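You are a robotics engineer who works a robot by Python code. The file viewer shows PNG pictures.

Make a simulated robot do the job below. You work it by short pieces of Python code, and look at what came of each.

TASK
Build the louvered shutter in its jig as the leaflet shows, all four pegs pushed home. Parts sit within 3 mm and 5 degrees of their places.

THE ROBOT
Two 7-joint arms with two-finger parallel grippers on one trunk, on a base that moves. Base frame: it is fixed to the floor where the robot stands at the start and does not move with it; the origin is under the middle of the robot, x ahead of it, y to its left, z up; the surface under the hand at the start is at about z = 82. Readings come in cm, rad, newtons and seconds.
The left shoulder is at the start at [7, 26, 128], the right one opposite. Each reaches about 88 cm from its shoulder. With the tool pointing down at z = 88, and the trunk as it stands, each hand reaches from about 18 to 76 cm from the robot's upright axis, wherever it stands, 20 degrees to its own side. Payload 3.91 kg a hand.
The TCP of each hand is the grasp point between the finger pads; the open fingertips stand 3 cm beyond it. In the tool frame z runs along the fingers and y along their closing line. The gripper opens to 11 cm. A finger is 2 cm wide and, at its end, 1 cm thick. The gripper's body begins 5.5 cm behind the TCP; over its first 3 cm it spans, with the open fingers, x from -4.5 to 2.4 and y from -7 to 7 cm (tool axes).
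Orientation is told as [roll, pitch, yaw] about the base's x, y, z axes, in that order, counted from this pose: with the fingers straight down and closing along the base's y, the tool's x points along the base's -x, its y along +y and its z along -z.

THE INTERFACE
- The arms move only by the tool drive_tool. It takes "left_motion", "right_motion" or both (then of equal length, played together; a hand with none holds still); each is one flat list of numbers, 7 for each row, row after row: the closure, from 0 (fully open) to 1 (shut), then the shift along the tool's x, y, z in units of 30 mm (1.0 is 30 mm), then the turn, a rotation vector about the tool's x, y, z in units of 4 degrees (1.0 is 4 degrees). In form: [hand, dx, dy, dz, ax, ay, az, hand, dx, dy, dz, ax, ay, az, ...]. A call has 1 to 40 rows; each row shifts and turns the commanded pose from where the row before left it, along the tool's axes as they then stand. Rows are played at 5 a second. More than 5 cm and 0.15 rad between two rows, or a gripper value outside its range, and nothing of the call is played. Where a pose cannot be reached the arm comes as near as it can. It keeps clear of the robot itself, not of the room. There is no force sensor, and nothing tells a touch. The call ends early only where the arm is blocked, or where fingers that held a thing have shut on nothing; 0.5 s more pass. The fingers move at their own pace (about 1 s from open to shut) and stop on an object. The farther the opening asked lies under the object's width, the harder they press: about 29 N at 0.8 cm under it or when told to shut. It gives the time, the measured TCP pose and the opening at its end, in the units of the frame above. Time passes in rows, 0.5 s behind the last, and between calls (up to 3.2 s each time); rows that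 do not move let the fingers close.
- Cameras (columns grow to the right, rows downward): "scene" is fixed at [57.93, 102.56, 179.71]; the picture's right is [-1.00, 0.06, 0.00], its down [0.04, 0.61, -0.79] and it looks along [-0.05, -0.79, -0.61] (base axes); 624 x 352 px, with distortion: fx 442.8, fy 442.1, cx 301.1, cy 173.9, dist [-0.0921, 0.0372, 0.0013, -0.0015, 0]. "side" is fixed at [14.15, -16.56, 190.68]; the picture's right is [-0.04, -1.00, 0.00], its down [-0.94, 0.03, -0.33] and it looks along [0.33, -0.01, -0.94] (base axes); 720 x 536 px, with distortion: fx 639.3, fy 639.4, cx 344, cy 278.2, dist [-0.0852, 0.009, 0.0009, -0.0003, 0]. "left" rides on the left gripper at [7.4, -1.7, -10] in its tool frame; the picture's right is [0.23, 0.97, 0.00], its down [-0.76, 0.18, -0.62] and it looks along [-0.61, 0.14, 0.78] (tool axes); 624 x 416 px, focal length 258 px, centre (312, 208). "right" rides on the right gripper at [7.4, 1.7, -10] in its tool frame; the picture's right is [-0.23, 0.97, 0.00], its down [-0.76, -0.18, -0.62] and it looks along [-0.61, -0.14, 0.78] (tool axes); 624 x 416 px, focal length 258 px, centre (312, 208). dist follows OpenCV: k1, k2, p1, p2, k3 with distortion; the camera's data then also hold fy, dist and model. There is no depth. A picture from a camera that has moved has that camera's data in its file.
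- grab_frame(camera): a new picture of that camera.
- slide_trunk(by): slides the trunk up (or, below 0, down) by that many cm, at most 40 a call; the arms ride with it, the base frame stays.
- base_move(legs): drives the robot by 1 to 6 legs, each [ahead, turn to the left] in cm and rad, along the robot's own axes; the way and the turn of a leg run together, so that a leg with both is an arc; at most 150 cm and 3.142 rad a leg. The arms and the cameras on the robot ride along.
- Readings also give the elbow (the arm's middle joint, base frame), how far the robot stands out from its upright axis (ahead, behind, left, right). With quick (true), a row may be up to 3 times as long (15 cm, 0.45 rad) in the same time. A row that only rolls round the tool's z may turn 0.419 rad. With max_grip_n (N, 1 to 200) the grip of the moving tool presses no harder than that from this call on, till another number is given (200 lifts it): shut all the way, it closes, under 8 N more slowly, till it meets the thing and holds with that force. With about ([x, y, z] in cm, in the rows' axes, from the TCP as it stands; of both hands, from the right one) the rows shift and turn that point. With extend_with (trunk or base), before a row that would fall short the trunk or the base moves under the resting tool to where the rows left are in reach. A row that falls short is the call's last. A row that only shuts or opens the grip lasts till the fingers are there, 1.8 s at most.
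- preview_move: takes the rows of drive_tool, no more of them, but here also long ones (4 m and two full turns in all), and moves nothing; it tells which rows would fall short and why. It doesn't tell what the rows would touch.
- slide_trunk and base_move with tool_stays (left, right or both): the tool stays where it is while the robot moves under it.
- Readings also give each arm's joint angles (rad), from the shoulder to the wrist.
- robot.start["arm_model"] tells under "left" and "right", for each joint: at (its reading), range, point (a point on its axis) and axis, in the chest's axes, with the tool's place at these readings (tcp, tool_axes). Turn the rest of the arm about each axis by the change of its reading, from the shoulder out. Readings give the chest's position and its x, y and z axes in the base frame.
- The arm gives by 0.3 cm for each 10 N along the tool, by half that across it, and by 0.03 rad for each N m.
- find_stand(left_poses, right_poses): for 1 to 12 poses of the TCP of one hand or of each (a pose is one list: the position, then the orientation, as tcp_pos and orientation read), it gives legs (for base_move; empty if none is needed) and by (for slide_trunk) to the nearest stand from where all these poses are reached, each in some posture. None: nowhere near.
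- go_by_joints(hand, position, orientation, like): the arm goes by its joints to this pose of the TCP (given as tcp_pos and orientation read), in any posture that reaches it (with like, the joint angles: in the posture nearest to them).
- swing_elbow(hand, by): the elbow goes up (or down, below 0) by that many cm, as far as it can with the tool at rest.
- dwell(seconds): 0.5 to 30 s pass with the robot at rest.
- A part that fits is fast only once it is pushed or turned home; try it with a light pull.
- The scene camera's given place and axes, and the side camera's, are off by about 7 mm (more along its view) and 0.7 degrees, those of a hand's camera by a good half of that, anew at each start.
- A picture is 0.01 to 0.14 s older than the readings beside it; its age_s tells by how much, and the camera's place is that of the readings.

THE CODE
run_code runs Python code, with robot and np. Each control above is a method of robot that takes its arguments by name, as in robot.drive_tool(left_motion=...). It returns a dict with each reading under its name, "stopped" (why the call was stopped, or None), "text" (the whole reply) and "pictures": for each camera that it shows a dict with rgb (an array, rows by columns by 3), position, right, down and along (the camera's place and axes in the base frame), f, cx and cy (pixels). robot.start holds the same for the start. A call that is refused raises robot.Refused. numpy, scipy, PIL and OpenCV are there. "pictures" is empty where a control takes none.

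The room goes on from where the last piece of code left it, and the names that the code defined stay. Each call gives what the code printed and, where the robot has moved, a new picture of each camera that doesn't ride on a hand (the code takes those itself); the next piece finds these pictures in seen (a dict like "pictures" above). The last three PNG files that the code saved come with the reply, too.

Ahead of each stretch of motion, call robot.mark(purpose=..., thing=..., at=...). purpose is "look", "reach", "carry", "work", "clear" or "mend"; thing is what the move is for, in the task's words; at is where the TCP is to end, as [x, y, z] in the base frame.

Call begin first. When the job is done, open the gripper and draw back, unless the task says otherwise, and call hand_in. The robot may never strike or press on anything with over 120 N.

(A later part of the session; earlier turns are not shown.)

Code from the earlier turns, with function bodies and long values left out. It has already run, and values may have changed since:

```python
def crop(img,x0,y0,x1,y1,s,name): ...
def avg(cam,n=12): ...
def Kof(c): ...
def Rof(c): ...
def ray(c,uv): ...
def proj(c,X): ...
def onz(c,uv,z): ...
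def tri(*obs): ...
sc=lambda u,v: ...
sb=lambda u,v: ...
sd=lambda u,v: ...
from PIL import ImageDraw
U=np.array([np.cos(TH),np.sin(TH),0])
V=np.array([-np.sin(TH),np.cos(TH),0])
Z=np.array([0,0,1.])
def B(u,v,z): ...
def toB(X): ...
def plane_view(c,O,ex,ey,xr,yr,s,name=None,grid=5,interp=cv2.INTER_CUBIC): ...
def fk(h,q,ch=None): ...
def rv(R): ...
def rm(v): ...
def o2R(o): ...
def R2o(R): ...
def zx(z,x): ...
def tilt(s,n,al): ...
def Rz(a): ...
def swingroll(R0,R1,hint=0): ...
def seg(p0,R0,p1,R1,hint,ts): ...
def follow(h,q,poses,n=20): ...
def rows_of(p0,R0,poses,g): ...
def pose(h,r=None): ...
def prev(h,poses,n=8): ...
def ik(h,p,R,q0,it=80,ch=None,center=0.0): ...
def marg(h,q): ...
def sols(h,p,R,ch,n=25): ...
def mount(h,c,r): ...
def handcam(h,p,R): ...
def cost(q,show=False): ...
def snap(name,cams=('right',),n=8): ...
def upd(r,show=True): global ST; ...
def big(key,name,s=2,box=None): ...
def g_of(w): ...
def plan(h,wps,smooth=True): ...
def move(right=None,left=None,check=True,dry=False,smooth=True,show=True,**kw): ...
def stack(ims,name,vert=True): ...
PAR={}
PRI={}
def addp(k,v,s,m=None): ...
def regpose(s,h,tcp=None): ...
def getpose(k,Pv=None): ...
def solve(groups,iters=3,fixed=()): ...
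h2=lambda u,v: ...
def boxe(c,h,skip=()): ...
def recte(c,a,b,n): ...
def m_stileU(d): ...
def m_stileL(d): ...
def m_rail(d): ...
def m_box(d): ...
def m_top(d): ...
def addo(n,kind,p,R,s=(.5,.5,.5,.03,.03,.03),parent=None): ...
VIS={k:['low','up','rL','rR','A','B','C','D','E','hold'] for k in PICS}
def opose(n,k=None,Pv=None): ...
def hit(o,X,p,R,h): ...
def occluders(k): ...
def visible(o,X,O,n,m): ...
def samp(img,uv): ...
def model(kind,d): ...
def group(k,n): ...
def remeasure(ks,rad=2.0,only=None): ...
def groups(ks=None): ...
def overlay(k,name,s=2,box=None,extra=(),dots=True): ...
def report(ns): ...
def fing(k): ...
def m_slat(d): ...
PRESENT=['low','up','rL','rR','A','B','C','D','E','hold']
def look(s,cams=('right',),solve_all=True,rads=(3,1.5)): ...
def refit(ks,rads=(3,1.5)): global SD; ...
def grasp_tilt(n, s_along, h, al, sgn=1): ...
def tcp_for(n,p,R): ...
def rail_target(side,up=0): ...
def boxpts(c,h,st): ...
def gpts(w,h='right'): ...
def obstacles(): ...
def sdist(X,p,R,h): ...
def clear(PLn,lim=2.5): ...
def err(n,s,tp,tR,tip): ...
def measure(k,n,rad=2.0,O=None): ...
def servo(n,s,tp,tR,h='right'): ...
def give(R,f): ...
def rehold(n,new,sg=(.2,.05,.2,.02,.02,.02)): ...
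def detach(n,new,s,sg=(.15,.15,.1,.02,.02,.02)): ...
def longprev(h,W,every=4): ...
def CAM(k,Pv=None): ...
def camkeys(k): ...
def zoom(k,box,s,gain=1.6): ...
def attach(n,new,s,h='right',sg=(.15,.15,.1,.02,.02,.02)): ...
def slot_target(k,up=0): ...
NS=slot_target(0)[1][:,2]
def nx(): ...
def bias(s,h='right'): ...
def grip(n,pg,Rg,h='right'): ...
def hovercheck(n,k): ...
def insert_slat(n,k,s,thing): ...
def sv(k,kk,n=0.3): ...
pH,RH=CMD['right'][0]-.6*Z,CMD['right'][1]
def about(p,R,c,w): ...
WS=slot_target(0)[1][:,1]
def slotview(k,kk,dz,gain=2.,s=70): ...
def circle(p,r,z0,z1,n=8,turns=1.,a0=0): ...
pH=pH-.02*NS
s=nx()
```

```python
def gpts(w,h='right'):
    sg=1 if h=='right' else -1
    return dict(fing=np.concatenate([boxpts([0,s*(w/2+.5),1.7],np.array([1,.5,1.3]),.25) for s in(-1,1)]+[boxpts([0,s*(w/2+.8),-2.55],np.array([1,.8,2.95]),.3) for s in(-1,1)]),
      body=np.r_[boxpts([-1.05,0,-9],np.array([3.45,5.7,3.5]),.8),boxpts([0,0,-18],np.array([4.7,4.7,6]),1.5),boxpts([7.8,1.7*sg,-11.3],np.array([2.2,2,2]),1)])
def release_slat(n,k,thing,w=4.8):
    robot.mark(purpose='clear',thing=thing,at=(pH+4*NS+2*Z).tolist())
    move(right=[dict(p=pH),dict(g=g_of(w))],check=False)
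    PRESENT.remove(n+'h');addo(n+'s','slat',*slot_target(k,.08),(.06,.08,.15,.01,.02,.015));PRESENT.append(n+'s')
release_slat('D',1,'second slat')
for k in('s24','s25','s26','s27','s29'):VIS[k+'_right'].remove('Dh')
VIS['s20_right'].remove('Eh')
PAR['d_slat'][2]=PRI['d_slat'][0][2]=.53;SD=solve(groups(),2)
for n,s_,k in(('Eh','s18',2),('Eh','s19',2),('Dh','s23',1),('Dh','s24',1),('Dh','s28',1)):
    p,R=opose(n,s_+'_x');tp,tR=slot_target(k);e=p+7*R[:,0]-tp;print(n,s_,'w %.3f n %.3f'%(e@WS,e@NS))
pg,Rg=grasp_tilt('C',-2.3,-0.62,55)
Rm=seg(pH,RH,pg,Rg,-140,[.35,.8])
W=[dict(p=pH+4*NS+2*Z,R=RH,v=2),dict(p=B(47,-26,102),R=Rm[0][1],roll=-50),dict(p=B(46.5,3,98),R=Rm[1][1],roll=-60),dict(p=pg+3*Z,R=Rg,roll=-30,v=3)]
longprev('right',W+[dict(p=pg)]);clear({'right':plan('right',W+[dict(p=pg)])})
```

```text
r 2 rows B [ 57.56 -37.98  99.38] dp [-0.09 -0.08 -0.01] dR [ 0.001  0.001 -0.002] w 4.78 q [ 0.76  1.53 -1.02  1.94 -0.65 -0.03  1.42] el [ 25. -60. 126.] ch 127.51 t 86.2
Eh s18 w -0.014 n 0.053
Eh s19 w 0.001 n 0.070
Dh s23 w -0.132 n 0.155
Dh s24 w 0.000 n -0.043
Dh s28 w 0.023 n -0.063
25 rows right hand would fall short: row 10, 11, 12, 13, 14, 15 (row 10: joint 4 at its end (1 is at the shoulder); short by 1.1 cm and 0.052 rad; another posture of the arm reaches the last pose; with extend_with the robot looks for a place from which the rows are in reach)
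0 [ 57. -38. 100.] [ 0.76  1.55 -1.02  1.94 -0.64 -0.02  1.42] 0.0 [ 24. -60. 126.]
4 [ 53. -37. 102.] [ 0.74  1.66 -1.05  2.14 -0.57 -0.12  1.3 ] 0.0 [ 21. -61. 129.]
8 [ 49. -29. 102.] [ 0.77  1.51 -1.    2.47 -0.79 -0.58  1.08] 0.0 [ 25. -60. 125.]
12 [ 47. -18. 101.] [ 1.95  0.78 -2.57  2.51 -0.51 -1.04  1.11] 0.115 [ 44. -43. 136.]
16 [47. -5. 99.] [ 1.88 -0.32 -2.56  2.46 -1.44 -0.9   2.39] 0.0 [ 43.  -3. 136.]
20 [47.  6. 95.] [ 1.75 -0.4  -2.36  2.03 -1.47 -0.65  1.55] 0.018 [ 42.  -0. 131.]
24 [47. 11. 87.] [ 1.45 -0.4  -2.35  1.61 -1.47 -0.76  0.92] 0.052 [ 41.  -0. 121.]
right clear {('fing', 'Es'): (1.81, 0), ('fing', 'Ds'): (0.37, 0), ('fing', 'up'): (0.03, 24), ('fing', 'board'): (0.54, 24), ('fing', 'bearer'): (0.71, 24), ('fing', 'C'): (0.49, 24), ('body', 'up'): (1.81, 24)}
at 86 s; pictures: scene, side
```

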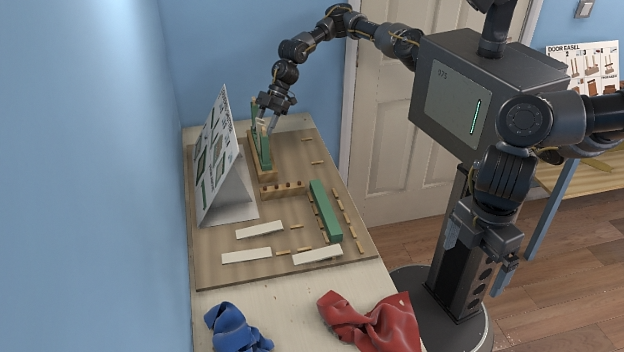

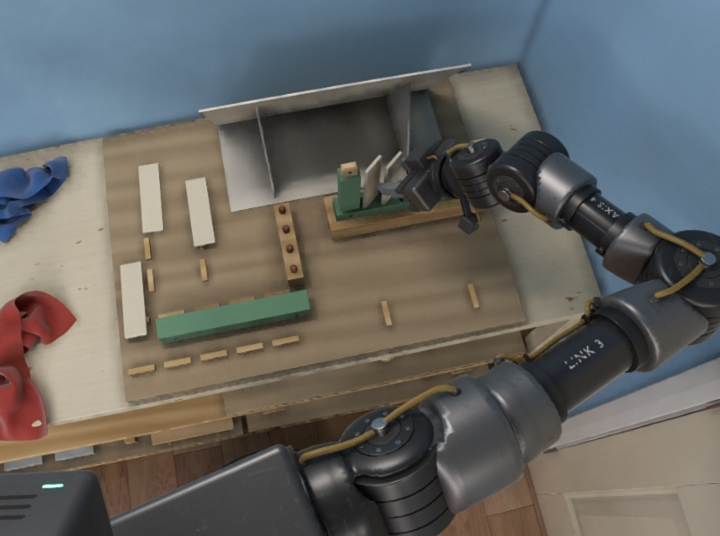

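```python
def way_out(pH,RH,pg,Rg):
    Ra=seg(pH,RH,pg,Rg,-140,[.45])[0][1];zt=B(.57,.1,-.82);Ra=rm(swingroll(Ra,zx(zt,U))[0])@Ra
    return [dict(p=pH+4*NS+2*Z,R=RH,v=2),dict(p=B(51,-25,104),R=Ra,roll=-60),dict(p=pg+7*Z-2*U-2*V,R=Rg,roll=-80),dict(p=pg+2.5*Z,v=2.5)],Ra
for n,a in(('A',(-2.8,-.24,52)),('B',(-3.8,-.7,55))):
    pg,Rg=grasp_tilt(n,*a);W,Ra=way_out(pH,RH,pg,Rg)
    longprev('right',W+[dict(p=pg)]);clear({'right':plan('right',W+[dict(p=pg)])})
```

```text
28 rows every row is in reach
0 [ 57. -38. 100.] [ 0.76  1.55 -1.02  1.94 -0.64 -0.02  1.42] 0.0 [ 24. -60. 126.]
4 [ 54. -38. 102.] [ 0.76  1.63 -1.01  2.1  -0.66 -0.11  1.32] 0.0 [ 22. -61. 128.]
8 [ 52. -31. 103.] [ 0.91  1.41 -0.92  2.35 -1.12 -0.47  1.21] 0.0 [ 28. -58. 124.]
12 [ 52. -24. 104.] [ 1.76  1.   -1.89  2.5  -1.36 -0.69  1.43] 0.0 [ 41. -49. 131.]
16 [ 56. -13. 100.] [ 1.84  0.44 -2.28  2.24 -1.2  -0.85  1.27] 0.0 [ 49. -30. 135.]
20 [61. -3. 96.] [ 1.71  0.11 -2.28  1.85 -1.21 -0.82  0.81] 0.0 [ 50. -18. 131.]
24 [65.  5. 91.] [ 1.51 -0.02 -2.17  1.41 -1.13 -0.87  0.2 ] 0.0 [ 48. -13. 123.]
27 [66.  6. 86.] [ 1.37 -0.01 -2.12  1.24 -0.96 -0.93 -0.04] 0.0 [ 48. -13. 118.]
right clear {('fing', 'Es'): (0.53, 7), ('fing', 'Ds'): (0.15, 6), ('fing', 'rLs'): (1.48, 8), ('fing', 'board'): (0.06, 27), ('fing', 'A'): (0.49, 27), ('body', 'bearer'): (1.68, 27), ('body', 'B'): (1.85, 27), ('body', 'C'): (2.16, 27)}
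28 rows every row is in reach
0 [ 57. -38. 100.] [ 0.76  1.55 -1.02  1.94 -0.64 -0.02  1.42] 0.0 [ 24. -60. 126.]
4 [ 54. -38. 102.] [ 0.76  1.63 -1.01  2.1  -0.66 -0.11  1.31] 0.0 [ 22. -61. 128.]
8 [ 52. -31. 103.] [ 0.91  1.41 -0.92  2.35 -1.12 -0.47  1.2 ] 0.0 [ 28. -58. 124.]
12 [ 51. -24. 104.] [ 1.75  1.02 -1.88  2.51 -1.36 -0.69  1.41] 0.0 [ 40. -49. 131.]
16 [ 54. -17. 100.] [ 1.85  0.55 -2.3   2.37 -1.21 -0.92  1.25] 0.0 [ 48. -34. 135.]
20 [ 57. -10.  96.] [ 1.75  0.21 -2.38  2.14 -1.29 -0.95  1.01] 0.0 [ 50. -21. 132.]
24 [59. -4. 91.] [ 1.6   0.09 -2.33  1.85 -1.27 -0.98  0.58] 0.0 [ 50. -17. 126.]
27 [60. -3. 87.] [ 1.43  0.17 -2.2   1.69 -1.14 -1.08  0.26] 0.0 [ 49. -20. 120.]
right clear {('fing', 'Es'): (0.52, 7), ('fing', 'Ds'): (0.15, 6), ('fing', 'rLs'): (1.48, 8), ('fing', 'B'): (0.49, 27), ('fing', 'board'): (0.45, 27), ('fing', 'bearer'): (1.22, 27), ('body', 'bearer'): (2.31, 27)}
at 86 s; pictures: scene, side
```

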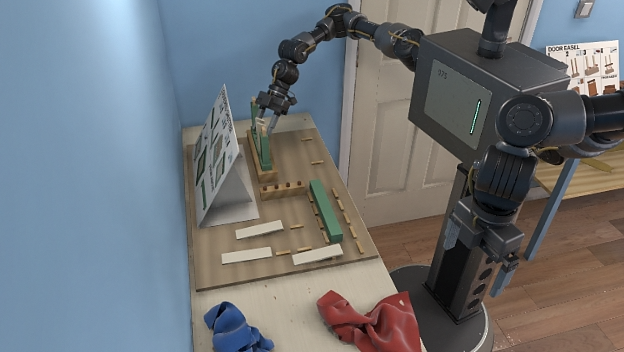

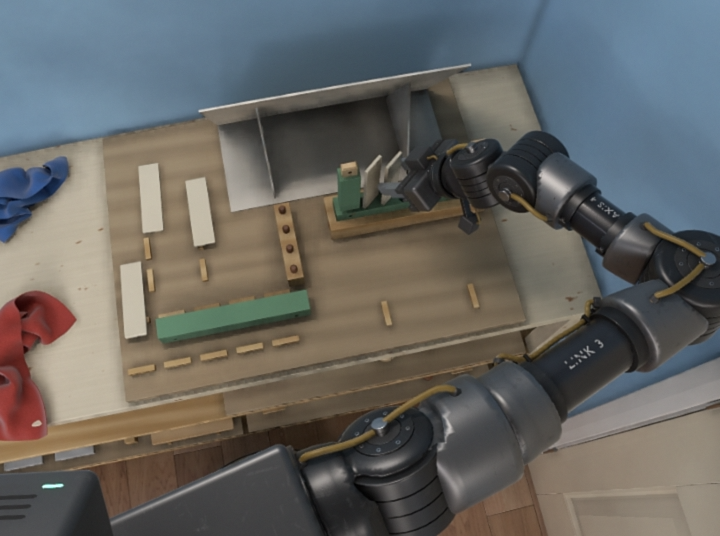

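```python
def way_out(pH,RH,pg,Rg):
    Ra=seg(pH,RH,pg,Rg,-140,[.45])[0][1];zt=B(.6,.1,-.8);Ra=rm(swingroll(Ra,zx(zt,U))[0])@Ra
    return [dict(p=pH+2*NS+8.5*Z,R=RH,v=2.5),dict(p=B(55,-22,110),R=Ra,roll=-60),dict(p=pg+7*Z-1*U-1*V,R=Rg,roll=-80),dict(p=pg+2.2*Z,v=2.5)],Ra
pg,Rg=grasp_tilt('A',-2.8,-.24,52);W,Ra=way_out(pH,RH,pg,Rg)
clear(move(right=W+[dict(p=pg)],dry=True))
robot.mark(purpose='reach',thing='third slat',at=pg.tolist())
move(right=W)
s=nx();look(s,('right','side'),solve_all=False);VIS[s+'_side']=['rRs','Es','Ds'];refit([s+'_right']);report(['A','B'])
overlay(s+'_right','a.png',2.4,(0,0,624,300),fing(s+'_right'));overlay(s+'_side','b.png',7,(320,125,500,235));
```

```text
29 rows; every row is in reach
right clear {('fing', 'Es'): (1.4, 0), ('fing', 'Ds'): (0.37, 1), ('fing', 'board'): (0.06, 28), ('fing', 'A'): (0.49, 28), ('body', 'bearer'): (1.68, 28), ('body', 'B'): (1.85, 28), ('body', 'C'): (2.16, 28)}
r 28 rows B [66.14  5.9  88.35] dp [-0.23 -0.04 -0.07] dR [-0.001 -0.003  0.001] w 4.78 q [ 1.46 -0.05 -2.21  1.29 -1.03 -0.85  0.12] el [ 48. -12. 122.] ch 127.55 t 92.2
s30_right med res 0.07 true-cmd [-0.14   0.139  0.018] [-0.001 -0.005 -0.   ] corr [ 0.02  -0.037 -0.015]
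A [70.916  5.784 83.817] x [ 0.999 -0.034  0.   ] z [-0.    -0.001  1.   ] sd [0.023 0.023 0.024]
B [65.86  -3.004 84.385] x [ 0.997  0.01  -0.078] z [ 0.078 -0.003  0.997] sd [0.021 0.019 0.021]
at 92 s; pictures: scene, side, a.png, b.png
```

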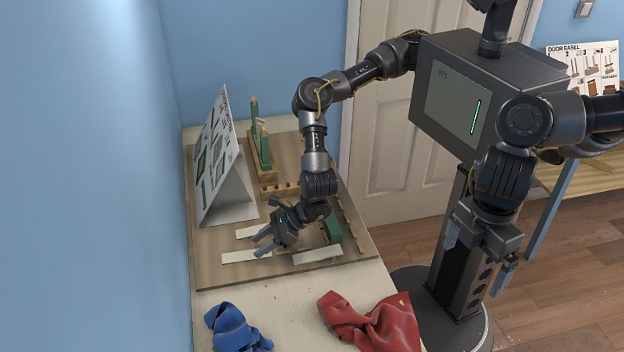

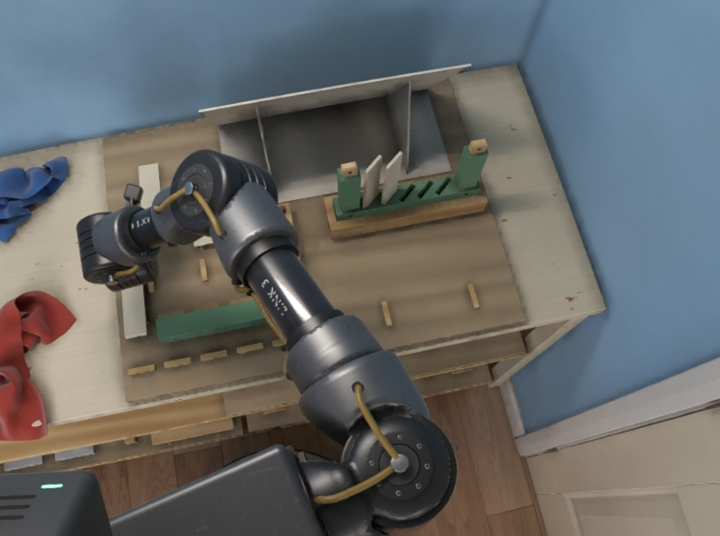

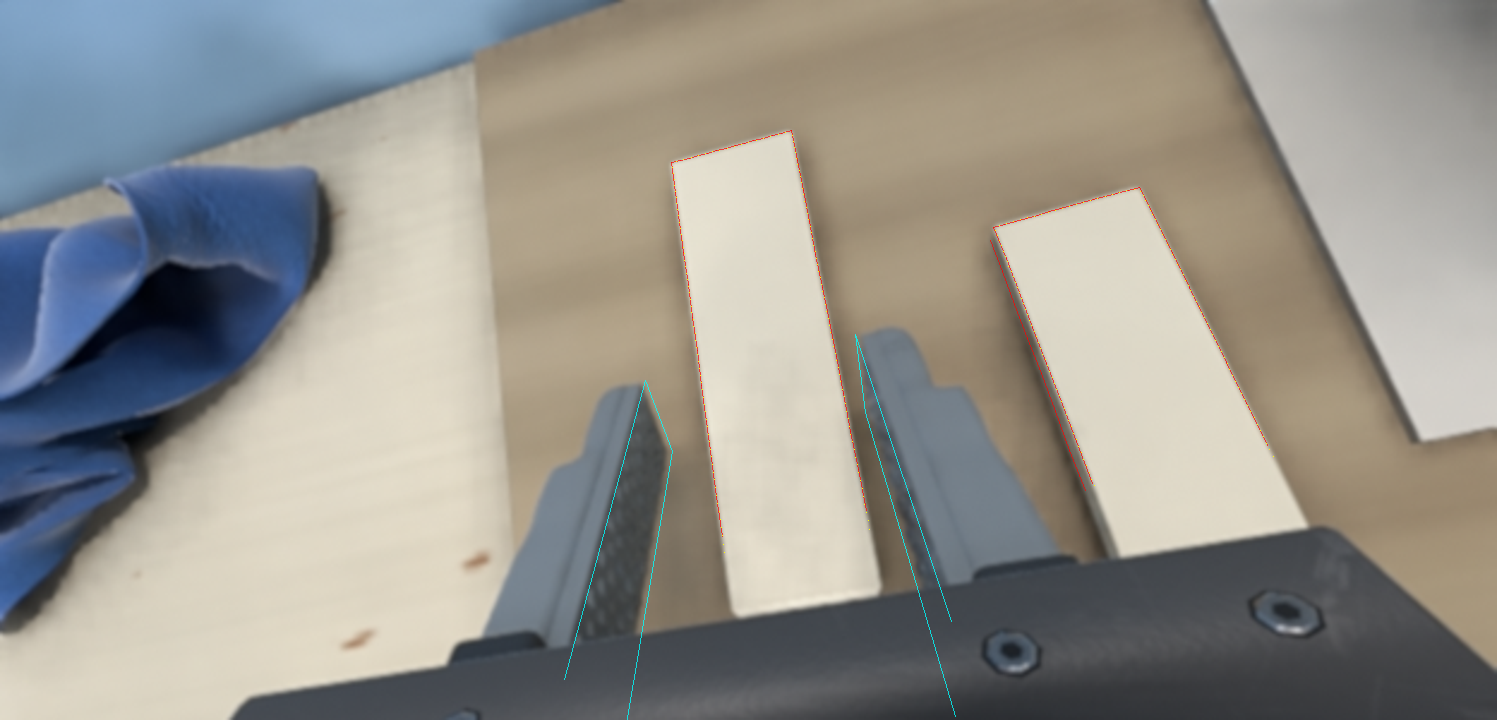

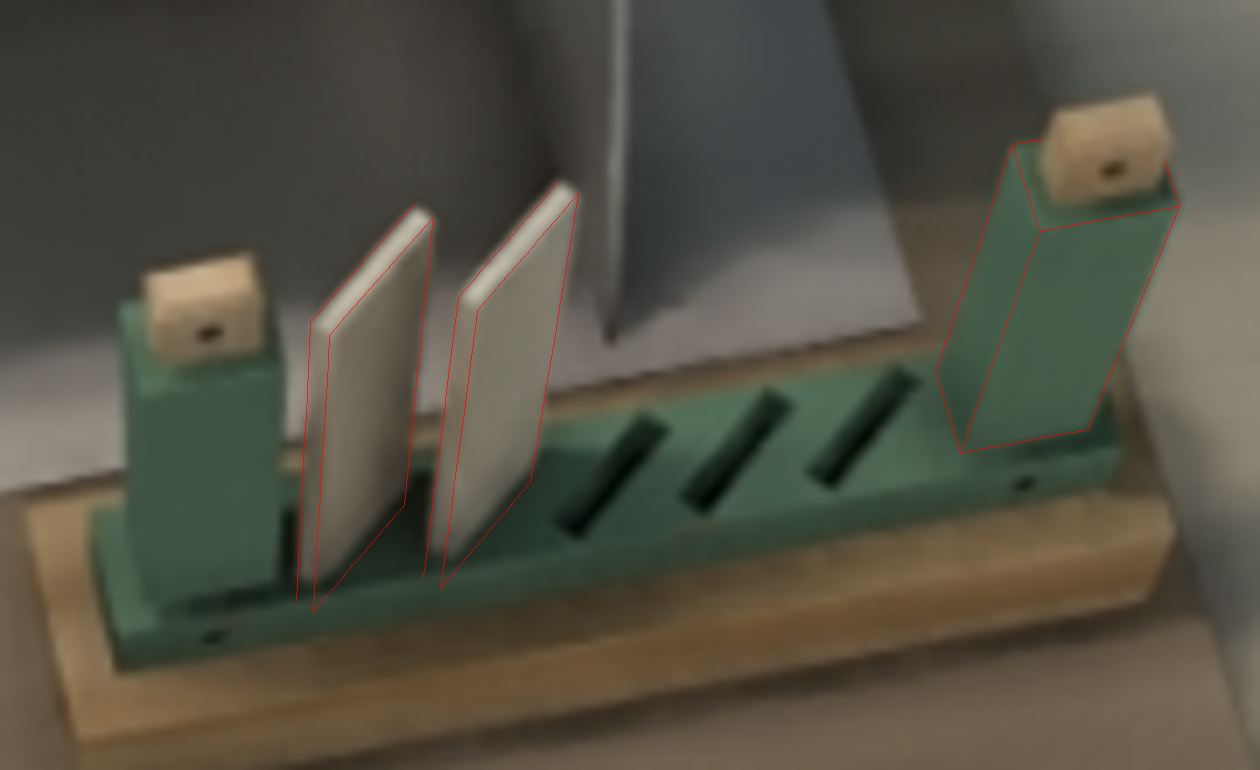

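```python
pg,Rg=grip('A',*grasp_tilt('A',-2.8,-.22,52))
def way_back(pg,Rg,ph,Rh):
    Ra=seg(pg,Rg,ph,Rh,140,[.55,.9]);zt=B(.65,.1,-.75);R1=rm(swingroll(Ra[0][1],zx(zt,U))[0])@Ra[0][1]
    return [dict(p=pg+4*Z,v=2),dict(p=B(55,-17,114),R=R1,roll=75),dict(p=ph+12*Z+2*NS,R=Ra[1][1],roll=50),dict(p=ph+4*Z,R=Rh,roll=15,v=3),dict(p=ph,v=2)]
ph,Rh=tcp_for('Ah',*slot_target(0,2.2));W=way_back(pg,Rg,ph,Rh)
clear(move(right=W+[dict(p=ph-2.2*Z)],dry=True),4)
```

```text
r 4 rows B [66.3   5.79 86.12] dp [-0.21 -0.01 -0.09] dR [0.    0.    0.003] w 4.78 q [ 1.4  -0.03 -2.18  1.24 -0.96 -0.88  0.02] el [ 48. -12. 119.] ch 127.55 t 93.3
r 1 rows B [66.38  5.83 86.27] dp [-0.13  0.03  0.06] dR [-0.002 -0.001 -0.001] w 3.68 q [ 1.4  -0.04 -2.18  1.24 -0.96 -0.88  0.02] el [ 48. -12. 119.] ch 127.55 t 94.4
s31_right med res 0.04 true-cmd [-0.109  0.074  0.055] [-0.002 -0.001 -0.001] corr [-0.021 -0.009 -0.023]
[ 0.082 -0.054 -0.021 -0.001 -0.001  0.006]
27 rows; every row is in reach
right clear {('fing', 'board'): (1.05, 0), ('fing', 'bearer'): (3.57, 0), ('fing', 'B'): (3.79, 0), ('body', 'board'): (3.55, 0), ('body', 'bearer'): (2.71, 0), ('body', 'B'): (2.42, 0), ('body', 'C'): (3.17, 0), ('part', 'board'): (0.94, 0), ('part', 'bearer'): (1.23, 0), ('part', 'leaf'): (2.3, 7), ('part', 'rib'): (3.77, 9), ('part', 'rLs'): (0.38, 15), ('part', 'Es'): (0.33, 17), ('part', 'Ds'): (0.3, 18), ('fing', 'Ds'): (1.7, 26), ('fing', 'Es'): (3.86, 26), ('part', 'low'): (-1.01, 26), ('fing', 'rRs'): (3.06, 26), ('body', 'rRs'): (1.19, 26)}
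at 94 s; pictures: scene, side
```

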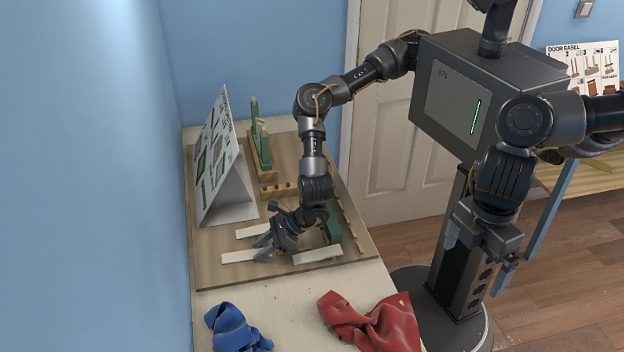

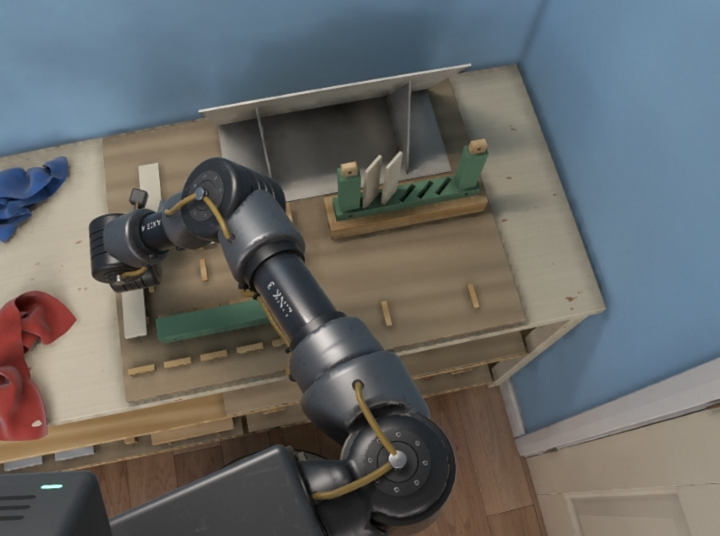

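```python
def way_back(pg,Rg,ph,Rh):
    Ra=seg(pg,Rg,ph,Rh,140,[.5,1]);zt=B(.65,.1,-.75);R1=rm(swingroll(Ra[0][1],zx(zt,U))[0])@Ra[0][1]
    return [dict(p=pg+5*Z-1*U,v=2),dict(p=B(54,-12,116),R=R1,roll=70),dict(p=ph+15.5*Z+1.5*NS,R=Rh,roll=70),dict(p=ph+3*Z+.3*NS,v=3.5),dict(p=ph,v=1.5)]
W=way_back(pg,Rg,ph,Rh)
clear(move(right=W+[dict(p=ph-2.2*Z)],dry=True),4)
```

```text
32 rows; every row is in reach
right clear {('fing', 'board'): (0.88, 0), ('fing', 'bearer'): (3.34, 0), ('fing', 'B'): (3.73, 0), ('body', 'board'): (3.39, 0), ('body', 'bearer'): (2.55, 0), ('body', 'B'): (2.29, 0), ('body', 'C'): (2.96, 0), ('part', 'board'): (0.78, 0), ('part', 'bearer'): (1.06, 0), ('part', 'leaf'): (2.63, 9), ('part', 'rLs'): (2.14, 18), ('part', 'Es'): (2.75, 19), ('part', 'Ds'): (1.59, 30), ('fing', 'Ds'): (1.7, 31), ('part', 'low'): (-1.01, 31), ('body', 'rRs'): (1.19, 31), ('fing', 'rRs'): (3.06, 31), ('fing', 'Es'): (3.86, 31)}
at 94 s; pictures: scene, side
```

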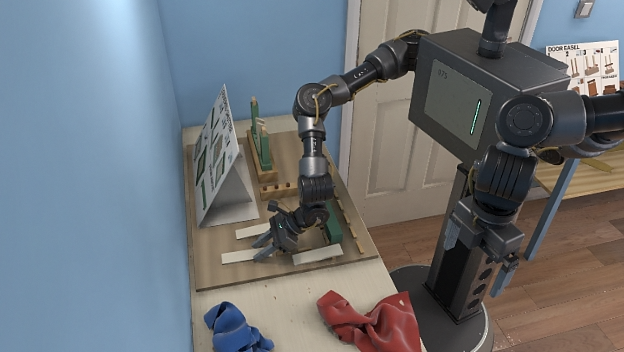

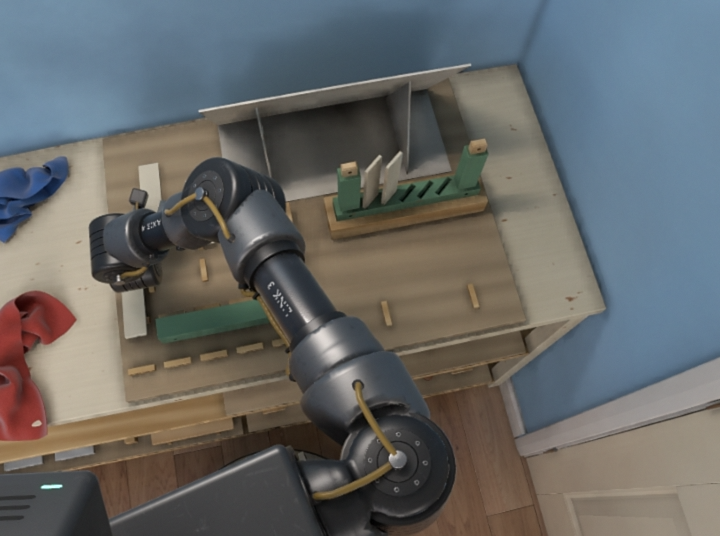

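```python
def way_back(pg,Rg,ph,Rh):
    Ra=seg(pg,Rg,ph,Rh,140,[.5,1]);zt=B(.65,.1,-.75);R1=rm(swingroll(Ra[0][1],zx(zt,U))[0])@Ra[0][1]
    return [dict(p=pg+5*Z-2*U,v=2),dict(p=B(53.5,-11,116.5),R=R1,roll=70),dict(p=ph+16*Z-2*U-.5*V,R=Rh,roll=70),dict(p=ph+3*Z+.3*NS,v=3.5),dict(p=ph,v=1.5)]
W=way_back(pg,Rg,ph,Rh)
clear(move(right=W,dry=True),3)
robot.mark(purpose='carry',thing='third slat',at=(ph-2.2*Z).tolist())
move(right=W)
s=hovercheck('Ah',0);sv(s+'_right',0).save('b.png')
```

```text
31 rows; every row is in reach
right clear {('fing', 'board'): (0.88, 0), ('body', 'bearer'): (2.55, 0), ('body', 'B'): (2.28, 0), ('body', 'C'): (2.92, 0), ('part', 'board'): (0.78, 0), ('part', 'bearer'): (0.89, 0), ('part', 'rLs'): (2.68, 18), ('part', 'Ds'): (1.59, 30), ('fing', 'Ds'): (1.7, 30), ('part', 'low'): (0.6, 30), ('body', 'rRs'): (2.47, 30)}
r 31 rows B [ 57.11 -41.45 102.11] dp [-0.04  0.01 -0.03] dR [-0.    -0.004  0.002] w 3.68 q [ 2.09  1.6  -2.24  1.89 -0.77  0.07  1.39] el [ 23. -60. 126.] ch 127.63 t 100.9
s32_right med res 0.14 true-cmd [-0.055  0.053 -0.04 ] [-0.001 -0.004  0.003] corr [ 0.025  0.045 -0.04 ]
s32_scene med res 0.16 
centre err [-0.07   0.052  2.197] tip err [-0.046  0.039  2.197] rot err deg [-0.109 -0.19   0.201]
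part res [0.159 0.252] 119
at 101 s; pictures: scene, side, a.png, b.png
```

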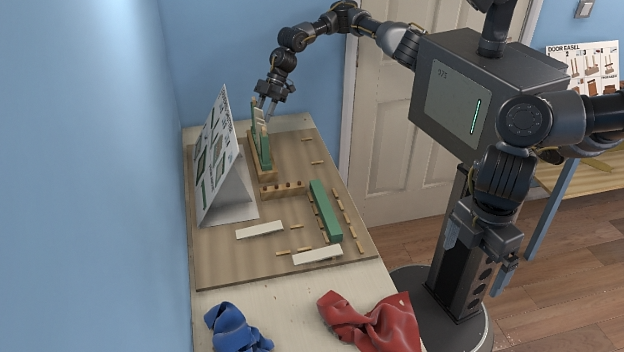

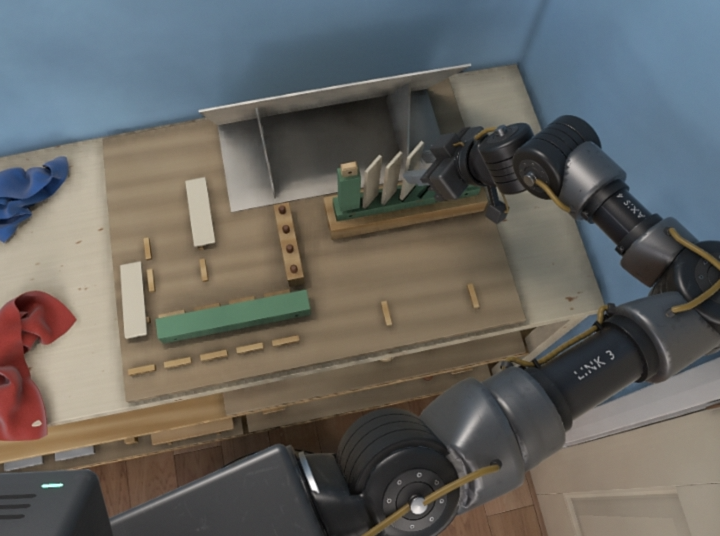

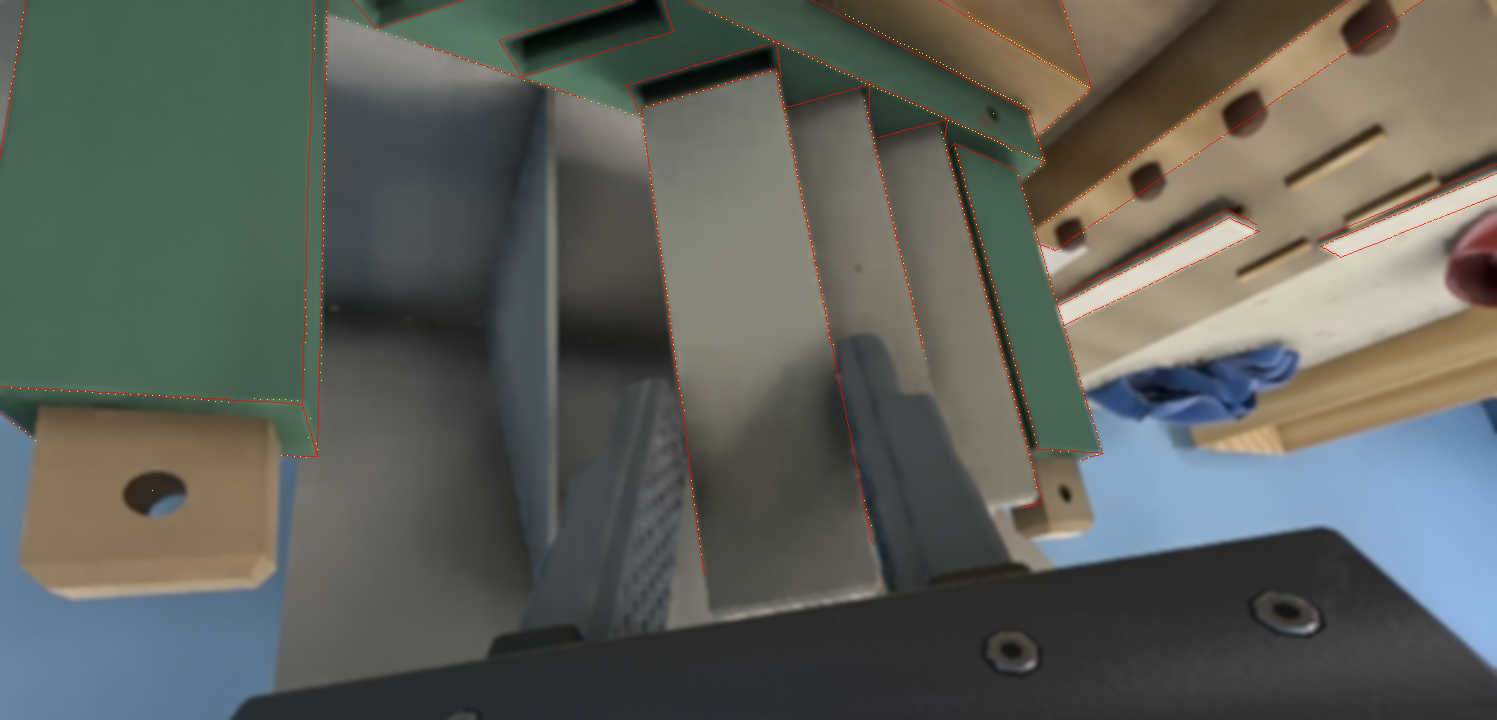

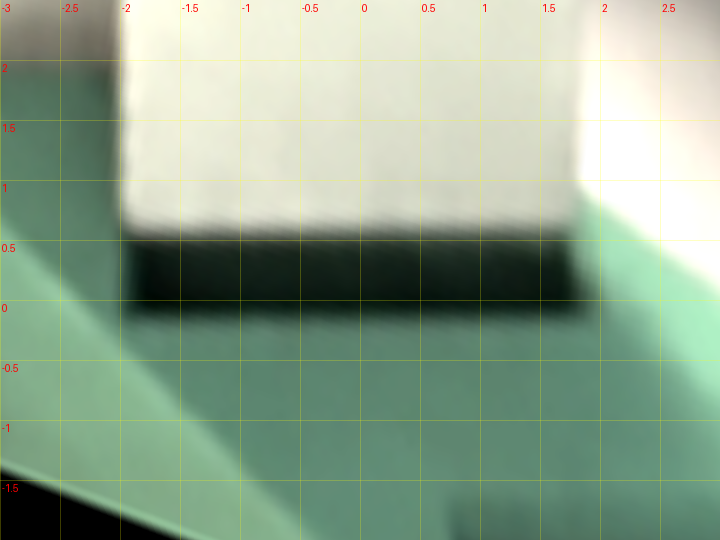

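```python
def tiperr(n,k,s):
    p,R=opose(n,s+'_x');tp,tR=slot_target(k);e=p+7*R[:,0]-tp+7*Z;print('tip w %.3f n %.3f z %.3f'%(e@WS,e@NS,e[2]),'rot',np.degrees(toB(rv(R@tR.T))).round(2));return e
def insert_slat(n,k,s,thing):
    global pH,RH
    pH,RH=servo(n,s,*slot_target(k,.08));pH=pH+.02*WS-.01*NS
    move(right=[dict(p=pH+1.85*Z,R=RH),dict(p=pH+.95*Z,v=.25)])
    s=nx();look(s);e=tiperr(n,k,s)
    if e[2]>1.2:
        robot.mark(purpose='work',thing=thing,at=pH.tolist())
        move(right=circle(pH,.22,e[2]-.2,e[2]-.28)+[dict(p=pH+.9*Z)],smooth=False)
        s=nx();look(s);e=tiperr(n,k,s)
    overlay(s+'_right','a.png',2.4,(0,0,624,300))
    assert e[2]<1.2
    robot.mark(purpose='work',thing=thing,at=pH.tolist())
    move(right=[dict(p=pH,v=.3),dict(p=pH+give(RH,-12*Z),v=.2)])
    s=nx();look(s,solve_all=False);VIS[s+'_right'].remove(n);refit([s+'_right']);e=tiperr(n,k,s);assert e[2]<.22
insert_slat('Ah',0,s,'third slat')
```

```text
r 6 rows B [ 57.05 -41.54 101.23] dp [-0.21 -0.01  0.25] dR [-0.001 -0.004 -0.004] w 3.68 q [ 2.06  1.59 -2.26  1.88 -0.73  0.07  1.39] el [ 23. -60. 127.] ch 127.57 t 102.4
s33_right med res 0.14 true-cmd [-0.095  0.043  0.28 ] [-0.001 -0.004 -0.003] corr [ 0.003  0.029 -0.013]
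tip w 0.010 n 0.026 z 1.354 rot [ 0.03 -0.05 -0.35]
r 10 rows B [ 57.05 -41.51 101.22] dp [-0.2   0.02  0.29] dR [ 0.001 -0.006 -0.003] w 3.68 q [ 2.05  1.59 -2.25  1.88 -0.73  0.07  1.39] el [ 23. -60. 127.] ch 127.56 t 104.7
s34_right med res 0.12 true-cmd [-0.079  0.081  0.321] [-0.001 -0.006 -0.003] corr [-0.011 -0.015  0.045]
tip w 0.001 n -0.027 z 1.354 rot [ 0.05 -0.18 -0.36]
Traceback (most recent call last):
  File "code57", line 18, in <module>
    insert_slat('Ah',0,s,'third slat')
    ~~~~~~~~~~~^^^^^^^^^^^^^^^^^^^^^^^
  File "code57", line 14, in insert_slat
    assert e[2]<1.2
           ^^^^^^^^
AssertionError
at 105 s; pictures: scene, side, a.png
```

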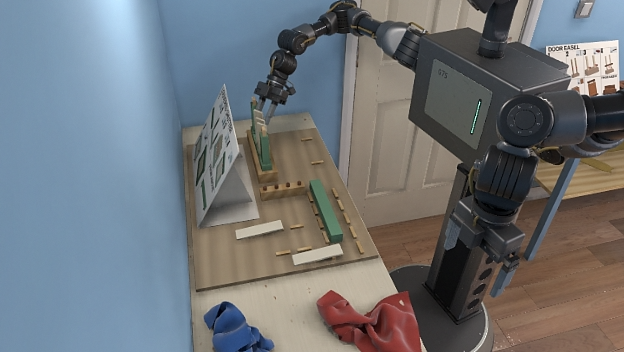

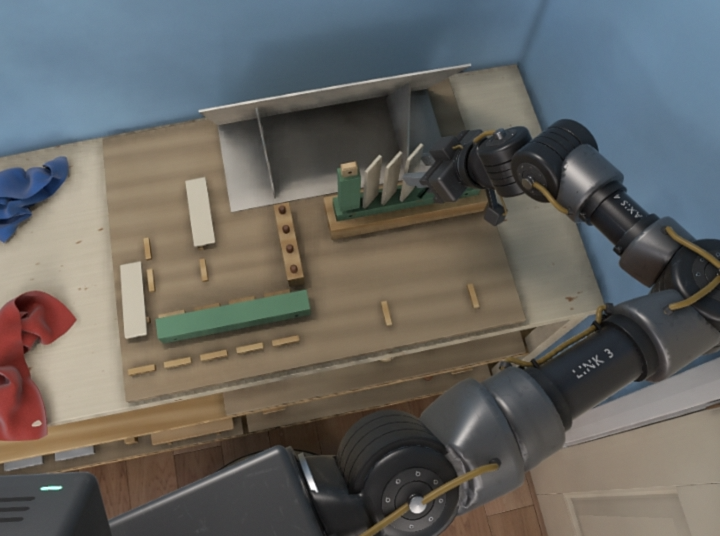

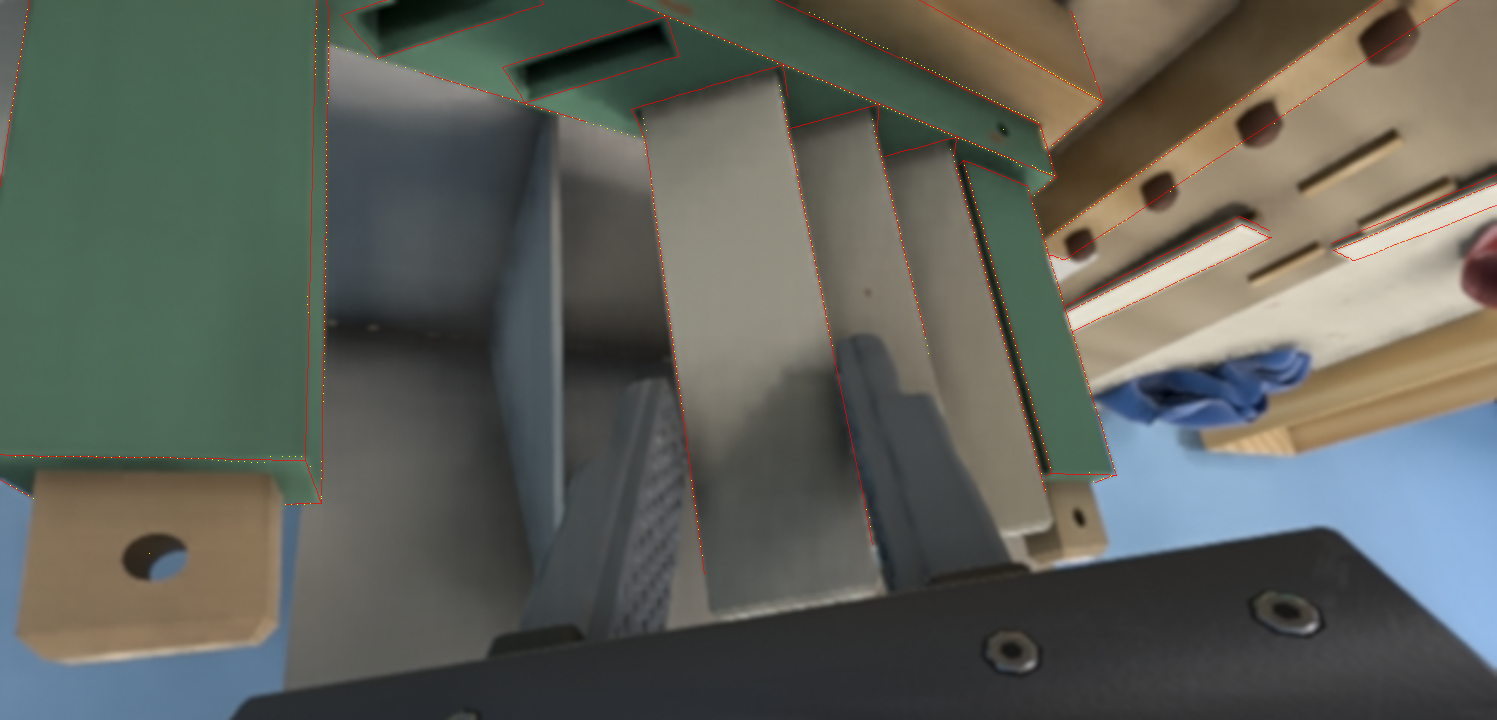

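```python
robot.mark(purpose='mend',thing='third slat',at=pH.tolist())
move(right=[dict(p=pH+1.22*Z+.1*WS),dict(p=pH+1.17*Z+.3*WS,n=2)],smooth=False)
s=nx();look(s);e=tiperr('Ah',0,s)
stack([sv('s34_right',0),sv(s+'_right',0)],'b.png',False);
```

```text
r 3 rows B [ 57.31 -41.68 101.26] dp [-0.14  0.07  0.06] dR [0.009 0.008 0.001] w 3.68 q [ 2.05  1.58 -2.24  1.86 -0.74  0.09  1.39] el [ 23. -60. 127.] ch 127.56 t 105.8
s35_right med res 0.12 true-cmd [-0.144  0.155  0.108] [0.007 0.009 0.   ] corr [ 0.014  0.045 -0.018]
tip w 0.015 n 0.048 z 1.395 rot [ 0.5   0.64 -0.19]
at 106 s; pictures: scene, side, b.png
```

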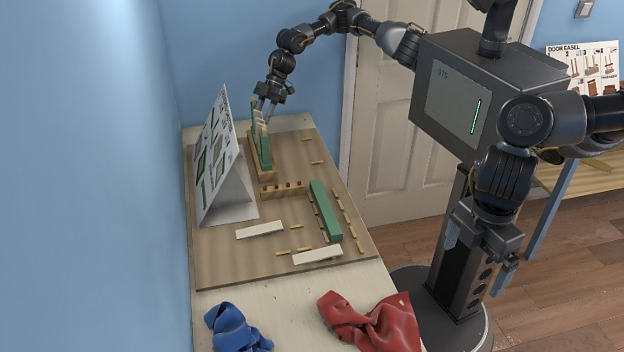

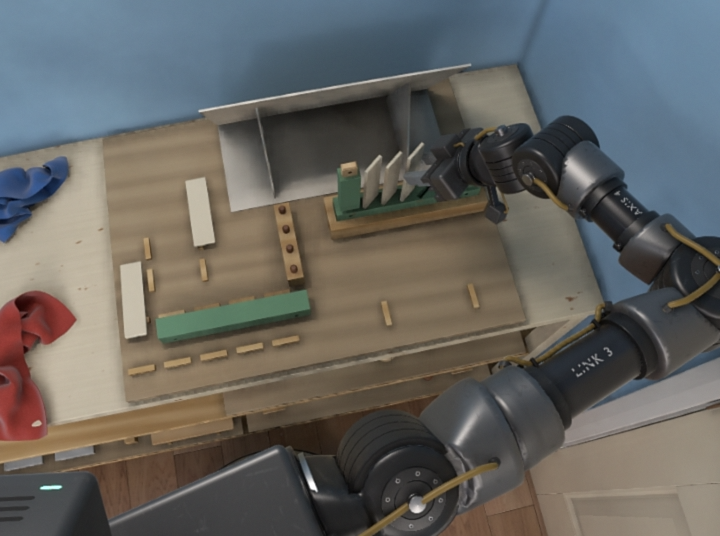

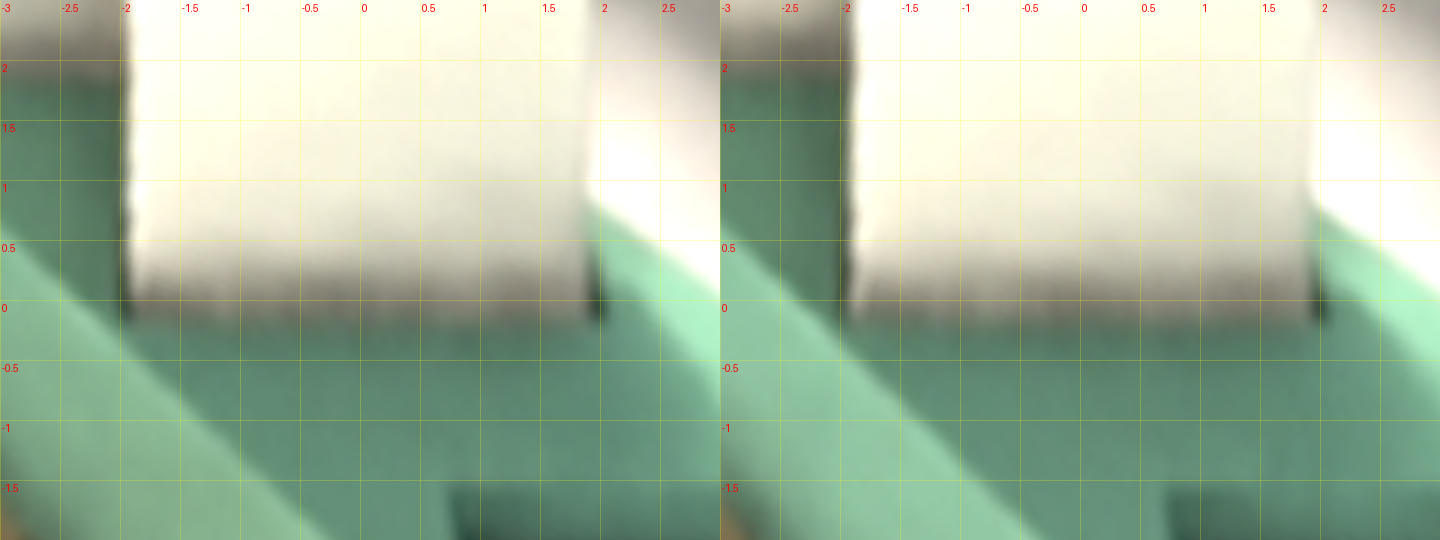

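```python
move(right=[dict(p=pH+1.17*Z-.3*WS,n=4)],smooth=False)
s=nx();look(s);e=tiperr('Ah',0,s)
```

```text
r 4 rows B [ 57.05 -41.44 101.31] dp [-0.01 -0.14  0.11] dR [-0.005 -0.005 -0.005] w 3.68 q [ 2.05  1.59 -2.24  1.89 -0.74  0.06  1.4 ] el [ 23. -60. 127.] ch 127.57 t 106.9
s36_right med res 0.11 true-cmd [ 0.066 -0.132  0.102] [-0.005 -0.004 -0.003] corr [ 0.04  -0.017  0.053]
tip w -0.019 n 0.052 z 1.384 rot [-0.2  -0.08 -0.38]
at 107 s; pictures: scene, side
```

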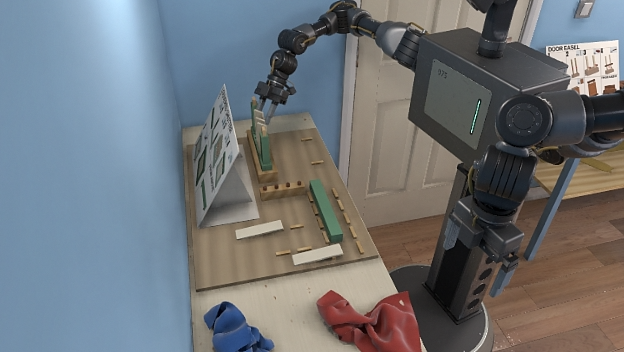

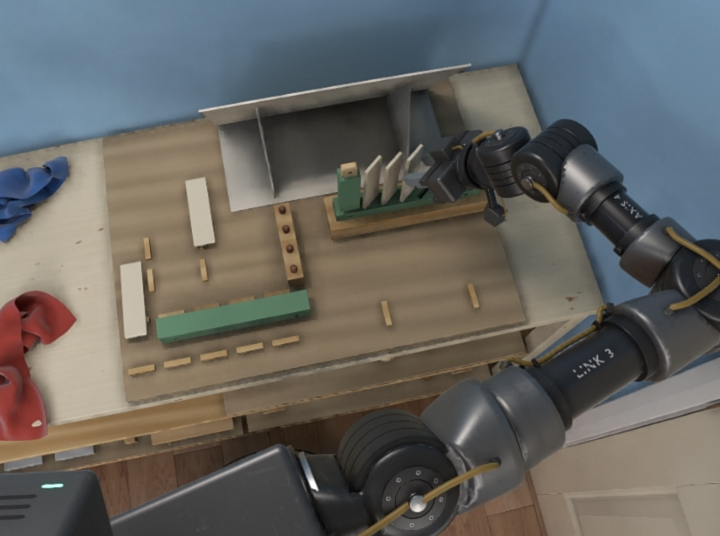

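```python
tipc=slot_target(0)[0]
pH,RH=about(pH,RH,tipc,-Z*np.radians(.9))
move(right=[dict(p=pH+1.08*Z,R=RH,n=3)],smooth=False)
s=nx();look(s);e=tiperr('Ah',0,s)
```

```text
r 3 rows B [ 57.19 -41.42 101.26] dp [-0.04  0.08  0.15] dR [ 0.003 -0.002  0.006] w 3.68 q [ 2.04  1.59 -2.24  1.89 -0.73  0.06  1.4 ] el [ 23. -60. 127.] ch 127.57 t 107.7
s37_right med res 0.12 true-cmd [-0.066  0.02   0.134] [ 0.003 -0.001  0.005] corr [ 0.06  -0.037  0.045]
tip w -0.029 n 0.019 z 1.332 rot [ 0.26  0.05 -0.8 ]
at 108 s; pictures: scene, side
```

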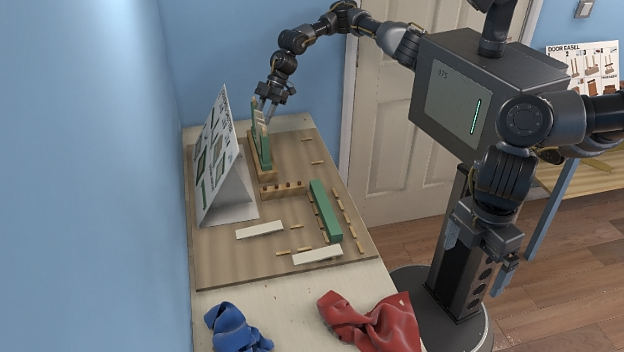

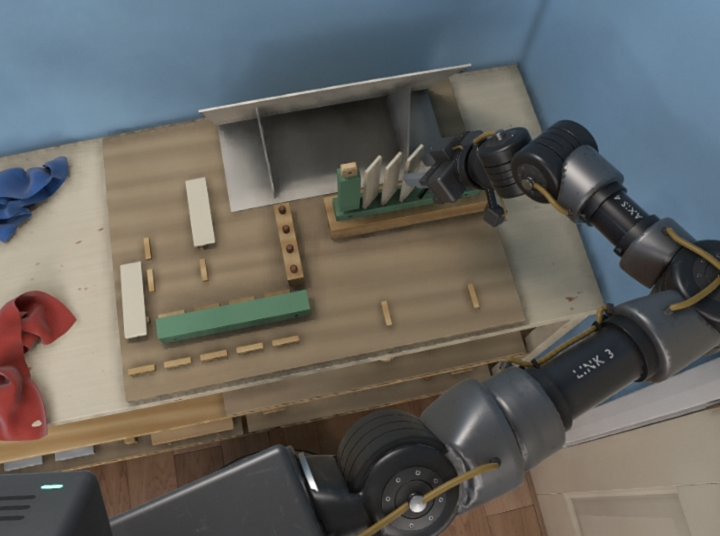

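```python
pH,RH=about(pH,RH,tipc,Z*np.radians(.6))
pH=pH+.05*WS-.09*NS
move(right=[dict(p=pH+1.5*Z,R=RH,n=2)],smooth=False)
s=nx();look(s);e=tiperr('Ah',0,s)
move(right=[dict(p=pH+1.0*Z,n=3)],smooth=False)
s=nx();look(s);e=tiperr('Ah',0,s)
```

```text
r 2 rows B [ 57.22 -41.57 101.54] dp [-0.12 -0.07  0.01] dR [0.004 0.002 0.001] w 3.68 q [ 2.05  1.59 -2.23  1.88 -0.74  0.08  1.4 ] el [ 23. -60. 127.] ch 127.56 t 108.4
s38_right med res 0.12 true-cmd [-0.055 -0.031 -0.022] [0.005 0.004 0.004] corr [-0.003 -0.035  0.047]
tip w 0.016 n -0.021 z 1.587 rot [ 0.38  0.32 -0.28]
r 3 rows B [ 57.18 -41.33 101.24] dp [-0.16  0.17  0.21] dR [0.006 0.    0.002] w 3.68 q [ 2.04  1.58 -2.24  1.88 -0.73  0.08  1.39] el [ 23. -61. 127.] ch 127.57 t 109.2
s39_right med res 0.14 true-cmd [-0.054  0.059  0.238] [0.005 0.003 0.004] corr [ 0.056 -0.102  0.012]
tip w -0.042 n -0.093 z 1.348 rot [ 0.4   0.25 -0.29]
at 109 s; pictures: scene, side
```

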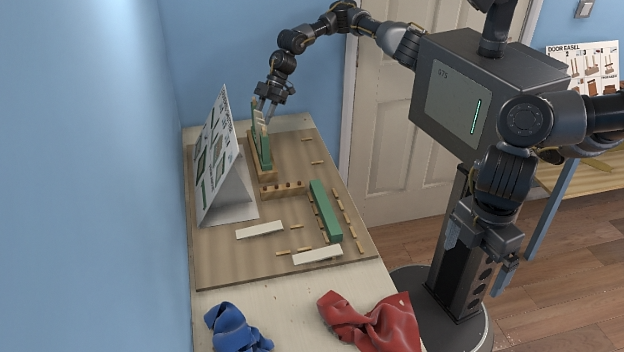

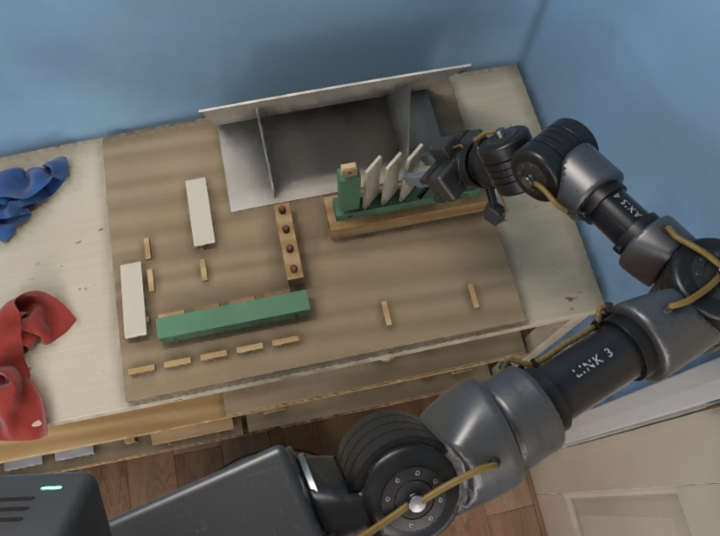

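```python
pH=pH+.06*NS
tipc=slot_target(0)[0]-7*Z
pT,RT=about(pH,RH,tipc,NS*np.radians(2.8))
print((pT-pH)@WS)
move(right=[dict(p=pH+1.5*Z),dict(p=pT+1.5*Z+.13*WS+.1*NS,R=RT,n=2),dict(p=pT+1.2*Z+.13*WS+.1*NS,n=2),dict(p=pT+1.12*Z+.13*WS-.25*NS,n=3),dict(p=pT+1.05*Z+.13*WS,n=1)],smooth=False)
s=nx();look(s);e=tiperr('Ah',0,s)
sv(s+'_right',0).save('b.png')
```

```text
-0.5690938752999182
r 9 rows B [ 56.95 -41.23 101.19] dp [-0.07 -0.04  0.12] dR [0.008 0.005 0.007] w 3.68 q [ 2.03  1.59 -2.22  1.92 -0.73  0.02  1.38] el [ 23. -61. 127.] ch 127.57 t 111.4
s40_right med res 0.10 true-cmd [-0.011  0.073  0.19 ] [0.008 0.006 0.006] corr [-0.063  0.025  0.01 ]
tip w 0.046 n -0.063 z 1.350 rot [-1.59 -1.37 -0.16]
at 111 s; pictures: scene, side, b.png
```

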